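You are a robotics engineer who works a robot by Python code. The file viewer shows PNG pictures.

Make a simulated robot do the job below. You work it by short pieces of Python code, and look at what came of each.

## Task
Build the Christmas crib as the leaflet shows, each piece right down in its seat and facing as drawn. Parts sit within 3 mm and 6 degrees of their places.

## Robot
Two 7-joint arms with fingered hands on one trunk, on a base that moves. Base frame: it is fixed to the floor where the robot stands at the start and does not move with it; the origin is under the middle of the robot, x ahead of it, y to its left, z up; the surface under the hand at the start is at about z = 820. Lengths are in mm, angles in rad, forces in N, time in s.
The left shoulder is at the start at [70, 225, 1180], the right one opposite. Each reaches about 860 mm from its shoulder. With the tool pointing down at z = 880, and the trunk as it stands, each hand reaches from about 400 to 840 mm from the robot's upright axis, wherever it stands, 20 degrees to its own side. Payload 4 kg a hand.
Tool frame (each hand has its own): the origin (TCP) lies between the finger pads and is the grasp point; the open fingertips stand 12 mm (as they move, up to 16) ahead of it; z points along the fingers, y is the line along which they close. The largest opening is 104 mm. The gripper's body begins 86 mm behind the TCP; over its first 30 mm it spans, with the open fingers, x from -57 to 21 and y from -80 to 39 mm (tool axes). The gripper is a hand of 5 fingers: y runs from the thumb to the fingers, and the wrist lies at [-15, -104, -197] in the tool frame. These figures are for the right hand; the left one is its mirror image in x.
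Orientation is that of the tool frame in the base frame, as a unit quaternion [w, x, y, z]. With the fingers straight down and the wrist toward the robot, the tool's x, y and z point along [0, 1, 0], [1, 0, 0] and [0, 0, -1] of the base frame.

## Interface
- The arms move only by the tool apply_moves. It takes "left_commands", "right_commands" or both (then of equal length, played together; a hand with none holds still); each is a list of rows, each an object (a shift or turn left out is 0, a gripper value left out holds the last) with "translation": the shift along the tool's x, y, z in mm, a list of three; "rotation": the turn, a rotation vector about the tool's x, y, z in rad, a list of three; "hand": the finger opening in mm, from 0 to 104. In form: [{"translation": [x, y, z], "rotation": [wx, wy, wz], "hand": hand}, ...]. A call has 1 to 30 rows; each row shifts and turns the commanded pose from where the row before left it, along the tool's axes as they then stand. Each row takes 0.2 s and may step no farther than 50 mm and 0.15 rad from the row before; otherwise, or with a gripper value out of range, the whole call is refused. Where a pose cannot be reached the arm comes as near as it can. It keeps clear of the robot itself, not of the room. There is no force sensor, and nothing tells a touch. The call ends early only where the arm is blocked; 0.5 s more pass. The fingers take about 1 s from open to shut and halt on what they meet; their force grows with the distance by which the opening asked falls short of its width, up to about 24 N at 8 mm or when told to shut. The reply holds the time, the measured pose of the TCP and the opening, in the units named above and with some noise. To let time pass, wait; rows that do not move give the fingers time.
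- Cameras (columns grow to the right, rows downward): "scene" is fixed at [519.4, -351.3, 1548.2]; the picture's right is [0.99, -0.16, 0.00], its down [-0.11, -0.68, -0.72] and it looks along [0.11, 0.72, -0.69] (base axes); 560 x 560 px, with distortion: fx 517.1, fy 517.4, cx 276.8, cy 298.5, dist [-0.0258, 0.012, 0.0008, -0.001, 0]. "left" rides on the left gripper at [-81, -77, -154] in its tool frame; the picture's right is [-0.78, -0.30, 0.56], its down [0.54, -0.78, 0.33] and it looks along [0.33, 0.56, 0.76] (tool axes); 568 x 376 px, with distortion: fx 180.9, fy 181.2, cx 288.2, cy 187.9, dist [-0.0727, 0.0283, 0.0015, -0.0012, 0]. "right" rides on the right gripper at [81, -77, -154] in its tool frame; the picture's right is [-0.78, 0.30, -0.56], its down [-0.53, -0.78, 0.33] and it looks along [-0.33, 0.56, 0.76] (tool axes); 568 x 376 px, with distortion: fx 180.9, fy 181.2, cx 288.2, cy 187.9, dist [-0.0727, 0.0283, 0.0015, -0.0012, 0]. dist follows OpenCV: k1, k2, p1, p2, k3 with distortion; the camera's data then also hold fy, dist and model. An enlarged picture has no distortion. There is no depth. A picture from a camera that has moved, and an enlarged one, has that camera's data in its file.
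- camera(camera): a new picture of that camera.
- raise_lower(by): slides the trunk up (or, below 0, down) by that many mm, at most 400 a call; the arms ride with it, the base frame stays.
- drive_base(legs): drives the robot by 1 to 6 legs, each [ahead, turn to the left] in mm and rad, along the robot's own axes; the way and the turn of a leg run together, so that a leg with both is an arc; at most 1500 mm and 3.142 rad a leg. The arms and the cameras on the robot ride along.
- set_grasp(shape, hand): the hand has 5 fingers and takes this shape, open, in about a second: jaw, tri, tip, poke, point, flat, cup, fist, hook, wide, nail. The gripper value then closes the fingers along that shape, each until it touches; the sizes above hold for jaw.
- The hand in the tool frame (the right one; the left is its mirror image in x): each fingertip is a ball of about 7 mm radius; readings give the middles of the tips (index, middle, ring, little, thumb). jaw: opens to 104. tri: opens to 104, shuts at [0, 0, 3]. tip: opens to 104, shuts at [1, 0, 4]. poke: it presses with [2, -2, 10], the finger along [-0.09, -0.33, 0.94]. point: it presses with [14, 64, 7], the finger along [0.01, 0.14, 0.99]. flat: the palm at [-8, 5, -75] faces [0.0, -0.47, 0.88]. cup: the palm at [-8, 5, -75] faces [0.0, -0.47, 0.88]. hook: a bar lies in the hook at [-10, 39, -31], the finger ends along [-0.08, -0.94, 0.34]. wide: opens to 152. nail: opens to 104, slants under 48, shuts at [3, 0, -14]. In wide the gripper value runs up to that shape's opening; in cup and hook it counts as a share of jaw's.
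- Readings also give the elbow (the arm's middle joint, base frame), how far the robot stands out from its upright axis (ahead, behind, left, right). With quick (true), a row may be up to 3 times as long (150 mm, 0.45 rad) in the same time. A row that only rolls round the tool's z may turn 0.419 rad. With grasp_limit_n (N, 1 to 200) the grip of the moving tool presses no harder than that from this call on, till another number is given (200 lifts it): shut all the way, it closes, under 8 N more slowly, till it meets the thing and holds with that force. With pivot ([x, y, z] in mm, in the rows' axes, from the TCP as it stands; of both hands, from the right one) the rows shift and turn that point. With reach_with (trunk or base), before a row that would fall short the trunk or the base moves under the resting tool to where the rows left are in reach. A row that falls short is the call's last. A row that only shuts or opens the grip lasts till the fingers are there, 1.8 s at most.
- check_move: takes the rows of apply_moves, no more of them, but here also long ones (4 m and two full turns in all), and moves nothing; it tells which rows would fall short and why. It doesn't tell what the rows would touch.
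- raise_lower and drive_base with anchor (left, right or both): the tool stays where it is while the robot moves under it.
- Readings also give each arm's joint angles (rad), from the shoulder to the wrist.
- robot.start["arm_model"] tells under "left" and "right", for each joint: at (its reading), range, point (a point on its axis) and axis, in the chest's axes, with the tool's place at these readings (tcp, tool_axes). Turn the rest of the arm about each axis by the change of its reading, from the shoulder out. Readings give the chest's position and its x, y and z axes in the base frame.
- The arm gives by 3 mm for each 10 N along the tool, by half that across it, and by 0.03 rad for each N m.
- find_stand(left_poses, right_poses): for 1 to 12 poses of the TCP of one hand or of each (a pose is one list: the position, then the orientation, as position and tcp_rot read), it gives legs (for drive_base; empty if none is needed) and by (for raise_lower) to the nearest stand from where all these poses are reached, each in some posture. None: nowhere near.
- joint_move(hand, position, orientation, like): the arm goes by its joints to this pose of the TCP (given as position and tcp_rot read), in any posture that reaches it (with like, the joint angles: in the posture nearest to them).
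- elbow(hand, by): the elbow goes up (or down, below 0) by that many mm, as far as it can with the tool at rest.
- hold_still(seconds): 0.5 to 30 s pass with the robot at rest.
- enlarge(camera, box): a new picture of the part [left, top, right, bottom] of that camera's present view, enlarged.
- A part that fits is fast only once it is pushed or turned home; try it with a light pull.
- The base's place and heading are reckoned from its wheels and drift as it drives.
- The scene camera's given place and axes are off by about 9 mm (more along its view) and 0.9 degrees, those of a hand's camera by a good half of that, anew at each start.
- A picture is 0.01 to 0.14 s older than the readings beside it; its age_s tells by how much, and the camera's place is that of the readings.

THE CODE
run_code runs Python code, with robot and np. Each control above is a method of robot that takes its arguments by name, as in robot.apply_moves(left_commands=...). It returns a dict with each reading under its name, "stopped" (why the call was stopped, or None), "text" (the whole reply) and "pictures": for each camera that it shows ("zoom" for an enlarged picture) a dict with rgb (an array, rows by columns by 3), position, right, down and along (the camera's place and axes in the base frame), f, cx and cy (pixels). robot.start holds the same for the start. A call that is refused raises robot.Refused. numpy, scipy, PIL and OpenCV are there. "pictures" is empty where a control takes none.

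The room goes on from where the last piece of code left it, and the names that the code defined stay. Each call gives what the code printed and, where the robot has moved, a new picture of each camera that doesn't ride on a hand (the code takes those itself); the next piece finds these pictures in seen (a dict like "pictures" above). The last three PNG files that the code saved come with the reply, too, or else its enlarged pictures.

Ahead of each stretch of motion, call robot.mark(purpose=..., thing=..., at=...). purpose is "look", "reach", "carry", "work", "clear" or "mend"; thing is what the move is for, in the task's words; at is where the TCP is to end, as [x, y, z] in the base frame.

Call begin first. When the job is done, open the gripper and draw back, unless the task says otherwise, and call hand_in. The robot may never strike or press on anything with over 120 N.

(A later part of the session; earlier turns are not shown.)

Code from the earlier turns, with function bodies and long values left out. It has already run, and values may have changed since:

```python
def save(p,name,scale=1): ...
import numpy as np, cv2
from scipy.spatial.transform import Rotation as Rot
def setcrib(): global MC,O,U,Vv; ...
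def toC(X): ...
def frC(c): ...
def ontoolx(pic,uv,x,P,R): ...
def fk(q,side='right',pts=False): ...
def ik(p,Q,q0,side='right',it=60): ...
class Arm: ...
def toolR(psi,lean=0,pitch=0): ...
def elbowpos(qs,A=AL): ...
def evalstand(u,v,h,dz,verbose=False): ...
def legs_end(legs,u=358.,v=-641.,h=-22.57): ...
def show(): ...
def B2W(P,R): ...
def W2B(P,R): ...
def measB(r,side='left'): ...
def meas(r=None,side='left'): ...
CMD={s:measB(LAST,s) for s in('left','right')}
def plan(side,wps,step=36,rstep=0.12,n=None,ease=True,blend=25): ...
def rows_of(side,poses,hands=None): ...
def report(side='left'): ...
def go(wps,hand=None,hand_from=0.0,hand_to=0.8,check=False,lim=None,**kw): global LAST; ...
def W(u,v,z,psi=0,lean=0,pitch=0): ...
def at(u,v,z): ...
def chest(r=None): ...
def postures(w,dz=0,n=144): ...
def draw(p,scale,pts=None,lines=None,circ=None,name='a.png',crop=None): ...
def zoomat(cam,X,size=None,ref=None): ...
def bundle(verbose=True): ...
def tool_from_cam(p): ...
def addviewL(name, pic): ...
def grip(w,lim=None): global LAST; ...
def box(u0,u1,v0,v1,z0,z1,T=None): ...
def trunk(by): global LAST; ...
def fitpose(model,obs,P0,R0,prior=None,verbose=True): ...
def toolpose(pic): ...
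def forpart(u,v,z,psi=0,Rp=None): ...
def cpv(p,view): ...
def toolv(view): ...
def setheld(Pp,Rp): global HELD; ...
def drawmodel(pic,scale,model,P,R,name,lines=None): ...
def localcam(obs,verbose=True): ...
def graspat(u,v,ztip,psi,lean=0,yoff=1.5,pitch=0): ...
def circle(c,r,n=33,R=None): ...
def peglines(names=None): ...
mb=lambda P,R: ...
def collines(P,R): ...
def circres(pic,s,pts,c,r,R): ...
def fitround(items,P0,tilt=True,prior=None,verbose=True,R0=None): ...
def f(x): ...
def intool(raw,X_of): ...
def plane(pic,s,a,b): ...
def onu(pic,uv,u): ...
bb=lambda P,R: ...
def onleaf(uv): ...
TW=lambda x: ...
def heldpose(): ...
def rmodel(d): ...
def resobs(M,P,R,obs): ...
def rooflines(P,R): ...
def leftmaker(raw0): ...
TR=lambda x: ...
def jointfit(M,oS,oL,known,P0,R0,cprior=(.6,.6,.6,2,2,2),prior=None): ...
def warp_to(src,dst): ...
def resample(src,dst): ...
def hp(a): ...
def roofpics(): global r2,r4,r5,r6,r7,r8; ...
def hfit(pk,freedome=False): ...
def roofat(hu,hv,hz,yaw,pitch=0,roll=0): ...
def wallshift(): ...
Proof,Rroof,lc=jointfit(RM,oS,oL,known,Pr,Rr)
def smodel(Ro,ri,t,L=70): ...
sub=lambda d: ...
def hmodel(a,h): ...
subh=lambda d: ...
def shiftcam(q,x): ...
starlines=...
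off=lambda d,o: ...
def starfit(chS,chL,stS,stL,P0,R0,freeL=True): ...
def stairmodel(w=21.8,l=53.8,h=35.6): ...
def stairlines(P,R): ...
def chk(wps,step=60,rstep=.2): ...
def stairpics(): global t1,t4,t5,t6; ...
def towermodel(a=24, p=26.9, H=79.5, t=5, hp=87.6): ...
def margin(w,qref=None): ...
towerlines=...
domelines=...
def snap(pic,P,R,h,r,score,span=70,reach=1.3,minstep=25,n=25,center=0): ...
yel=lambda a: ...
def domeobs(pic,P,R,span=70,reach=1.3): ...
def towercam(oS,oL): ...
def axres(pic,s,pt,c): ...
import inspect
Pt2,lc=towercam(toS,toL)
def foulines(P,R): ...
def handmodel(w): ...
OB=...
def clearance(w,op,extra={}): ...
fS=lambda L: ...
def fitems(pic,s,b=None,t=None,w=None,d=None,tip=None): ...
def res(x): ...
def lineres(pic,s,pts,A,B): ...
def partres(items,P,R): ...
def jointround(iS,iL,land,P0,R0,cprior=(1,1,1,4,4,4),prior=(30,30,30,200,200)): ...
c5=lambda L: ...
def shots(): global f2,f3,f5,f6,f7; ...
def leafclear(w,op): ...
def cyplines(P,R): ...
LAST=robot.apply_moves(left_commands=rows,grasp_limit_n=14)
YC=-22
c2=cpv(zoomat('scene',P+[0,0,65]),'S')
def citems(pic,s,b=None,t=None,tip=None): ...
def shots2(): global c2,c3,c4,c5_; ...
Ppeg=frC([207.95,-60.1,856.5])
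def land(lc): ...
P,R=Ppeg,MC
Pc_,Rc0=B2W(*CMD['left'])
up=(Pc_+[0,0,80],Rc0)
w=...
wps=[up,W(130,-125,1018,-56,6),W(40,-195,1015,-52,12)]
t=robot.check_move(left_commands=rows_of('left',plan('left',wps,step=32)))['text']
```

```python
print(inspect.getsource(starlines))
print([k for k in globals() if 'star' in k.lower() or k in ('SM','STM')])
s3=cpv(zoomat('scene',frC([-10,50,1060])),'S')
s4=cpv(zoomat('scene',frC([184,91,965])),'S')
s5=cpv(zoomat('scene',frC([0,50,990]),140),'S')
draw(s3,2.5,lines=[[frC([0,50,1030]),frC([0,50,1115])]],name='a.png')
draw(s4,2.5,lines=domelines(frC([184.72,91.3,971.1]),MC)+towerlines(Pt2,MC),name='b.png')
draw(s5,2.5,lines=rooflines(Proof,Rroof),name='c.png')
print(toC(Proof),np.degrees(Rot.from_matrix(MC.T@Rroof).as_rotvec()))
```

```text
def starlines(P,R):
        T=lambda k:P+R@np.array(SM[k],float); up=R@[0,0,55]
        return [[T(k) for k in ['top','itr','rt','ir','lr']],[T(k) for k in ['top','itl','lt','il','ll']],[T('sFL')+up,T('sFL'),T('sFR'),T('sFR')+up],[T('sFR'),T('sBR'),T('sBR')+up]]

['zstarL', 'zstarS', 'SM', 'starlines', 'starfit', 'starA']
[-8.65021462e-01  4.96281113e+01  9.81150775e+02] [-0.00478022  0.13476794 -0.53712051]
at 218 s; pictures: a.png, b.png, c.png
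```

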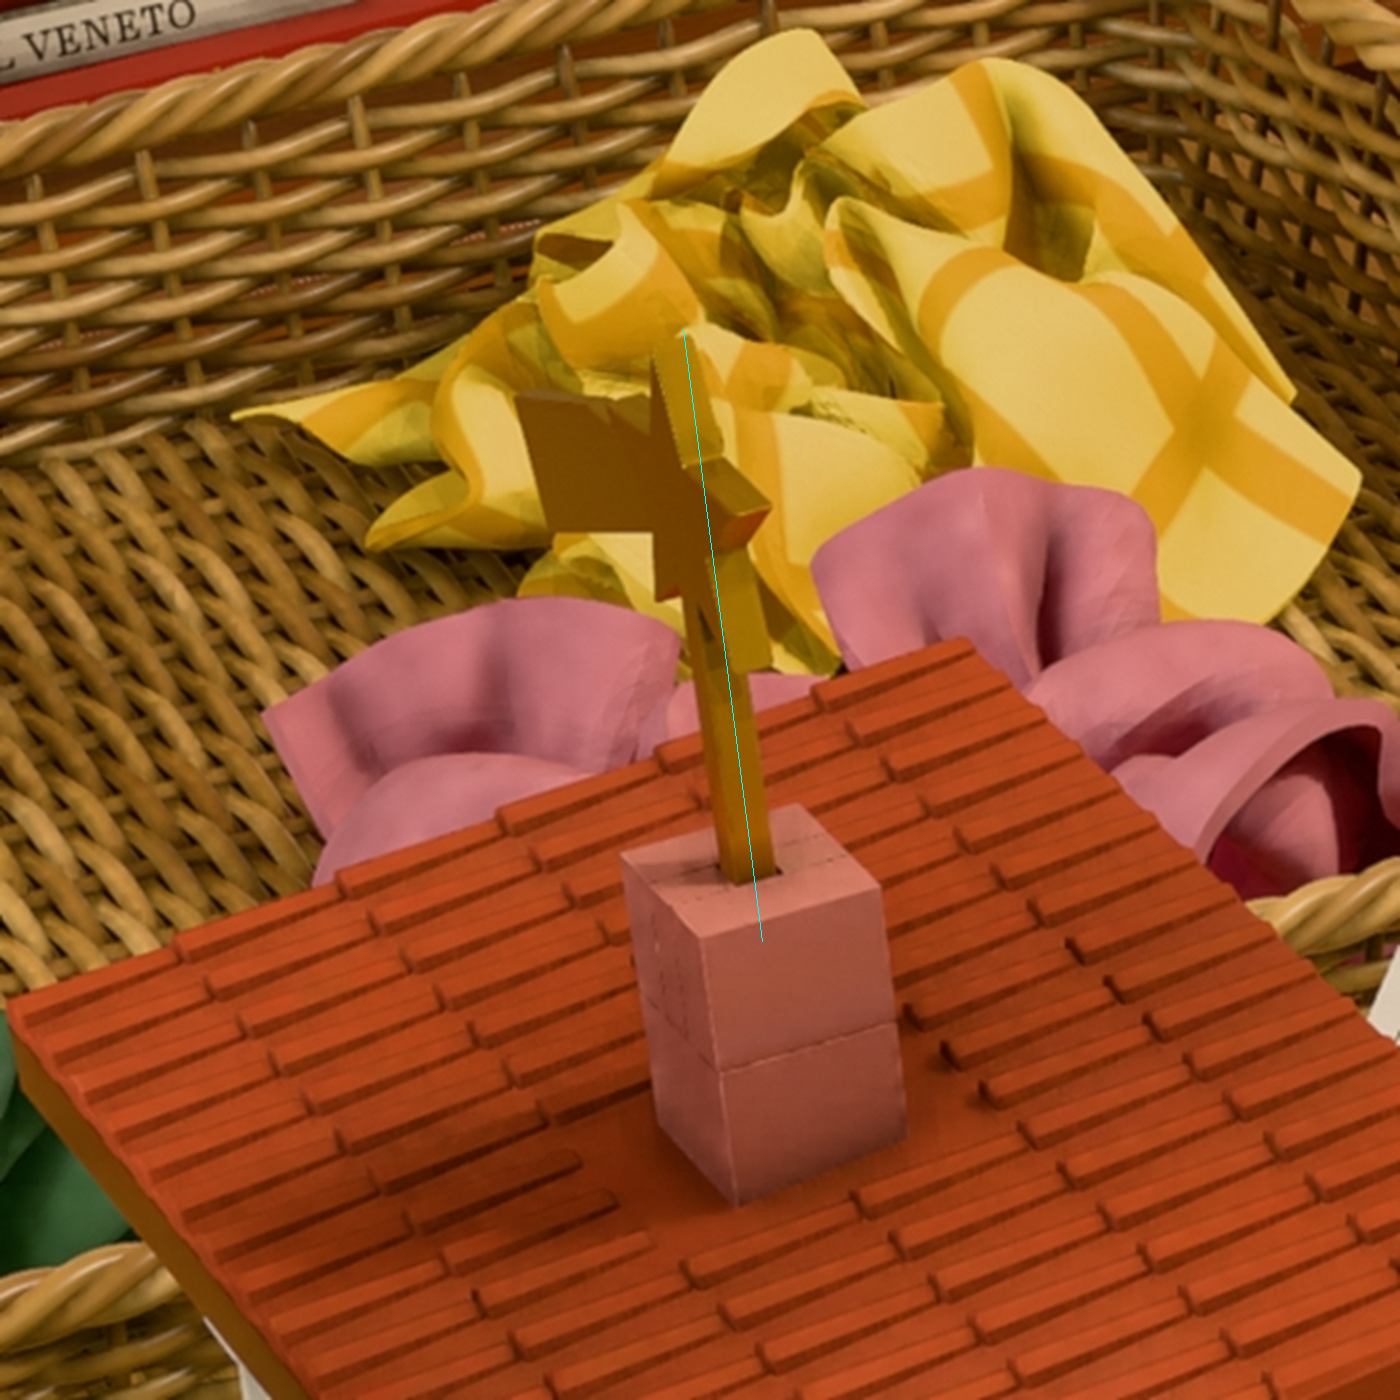

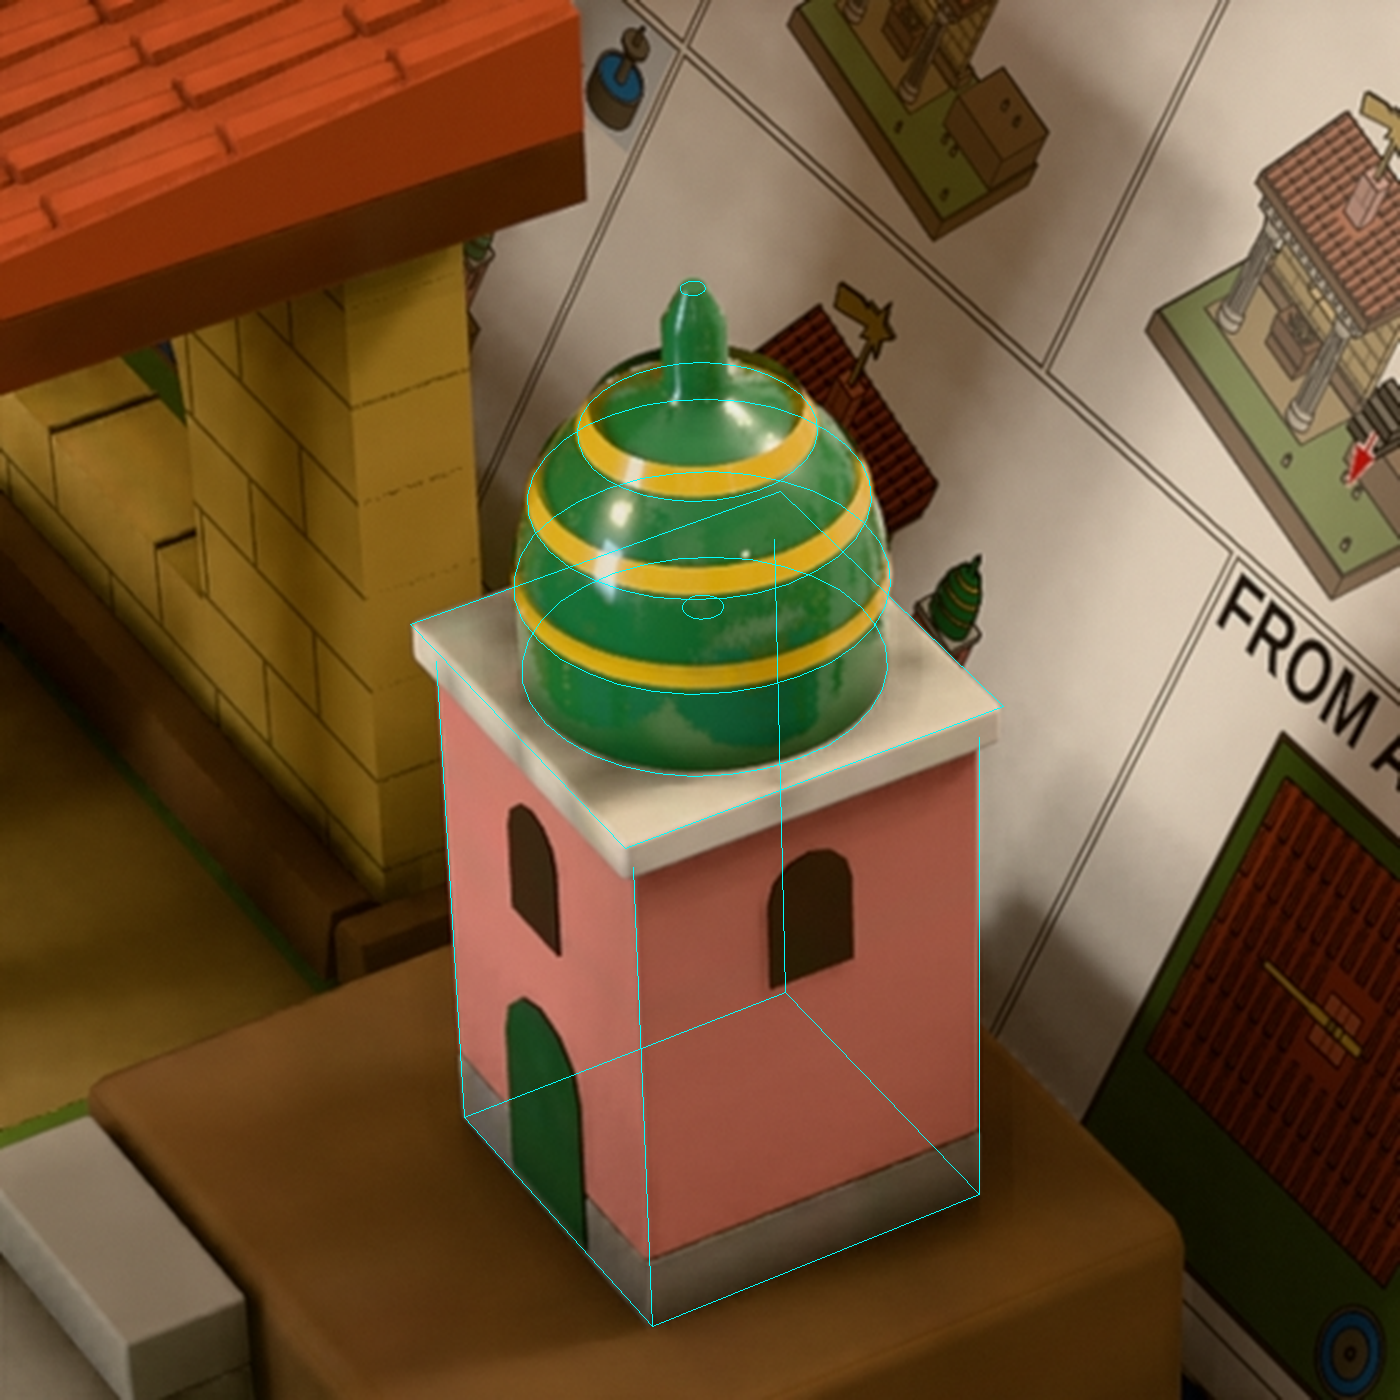

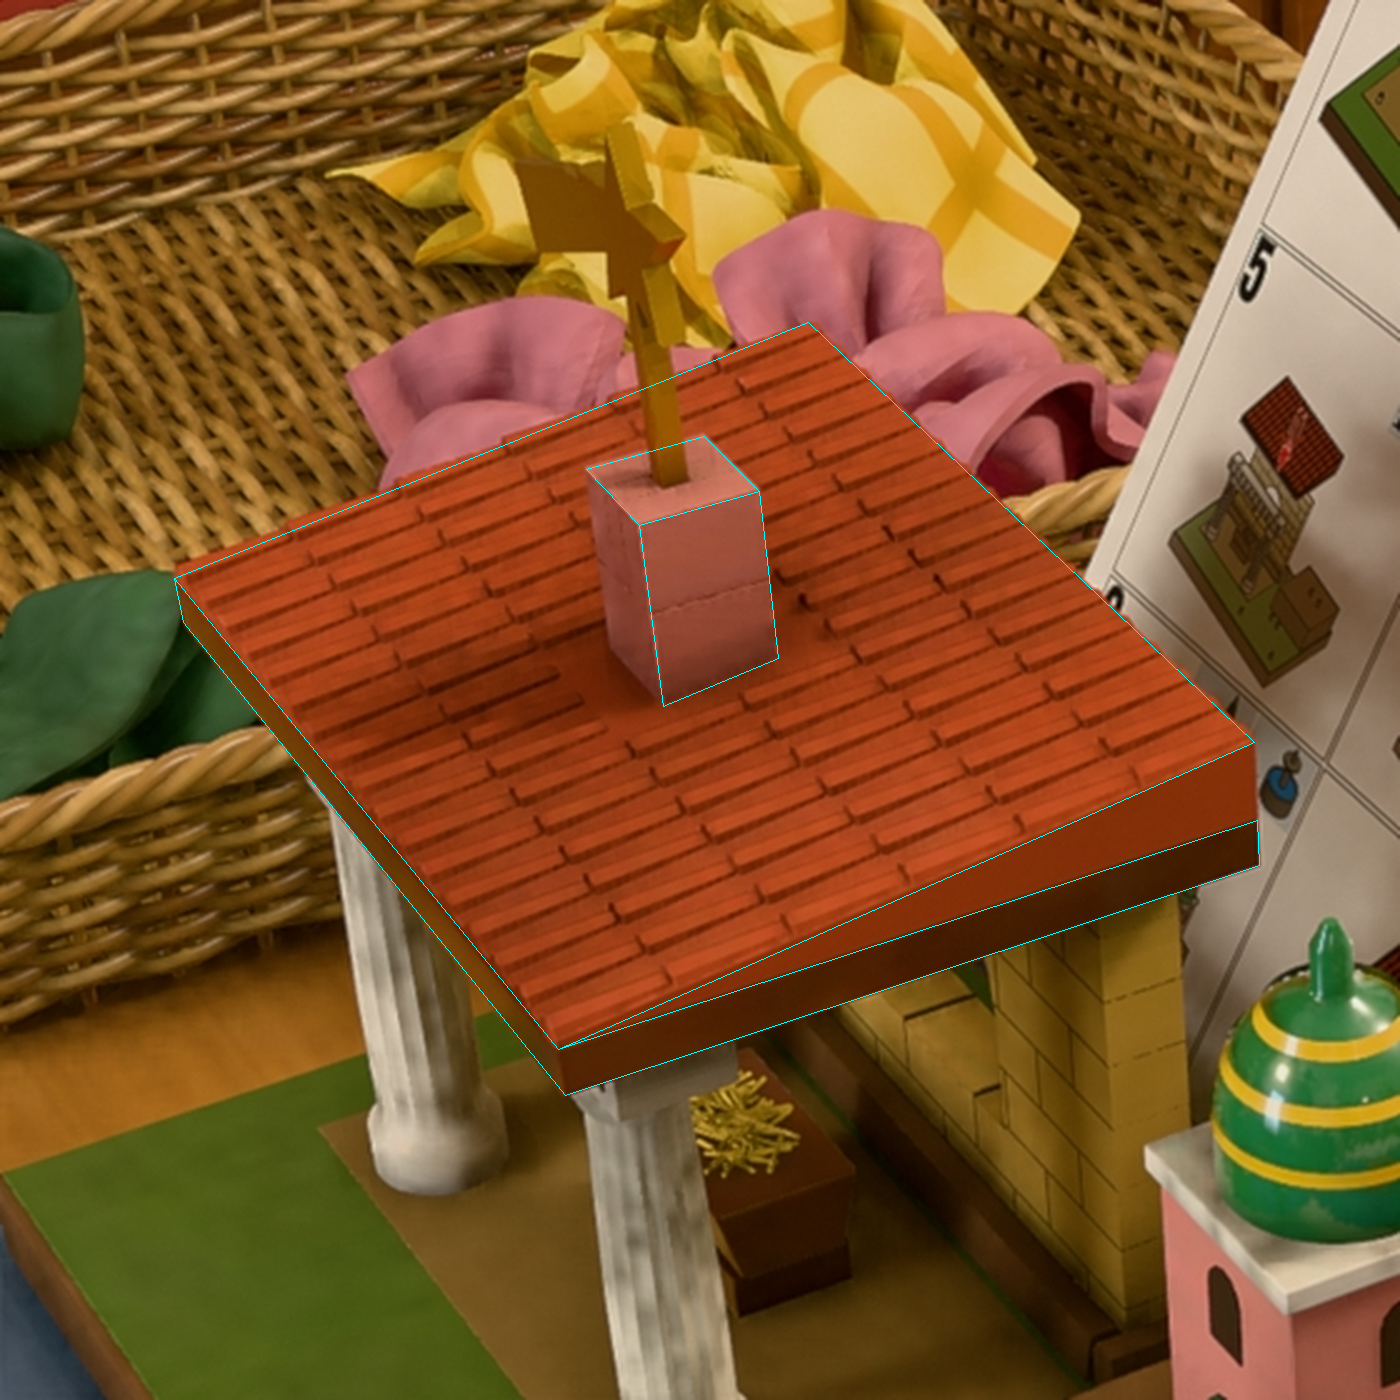

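Request:
hand_in()

```text
Handed in.
```

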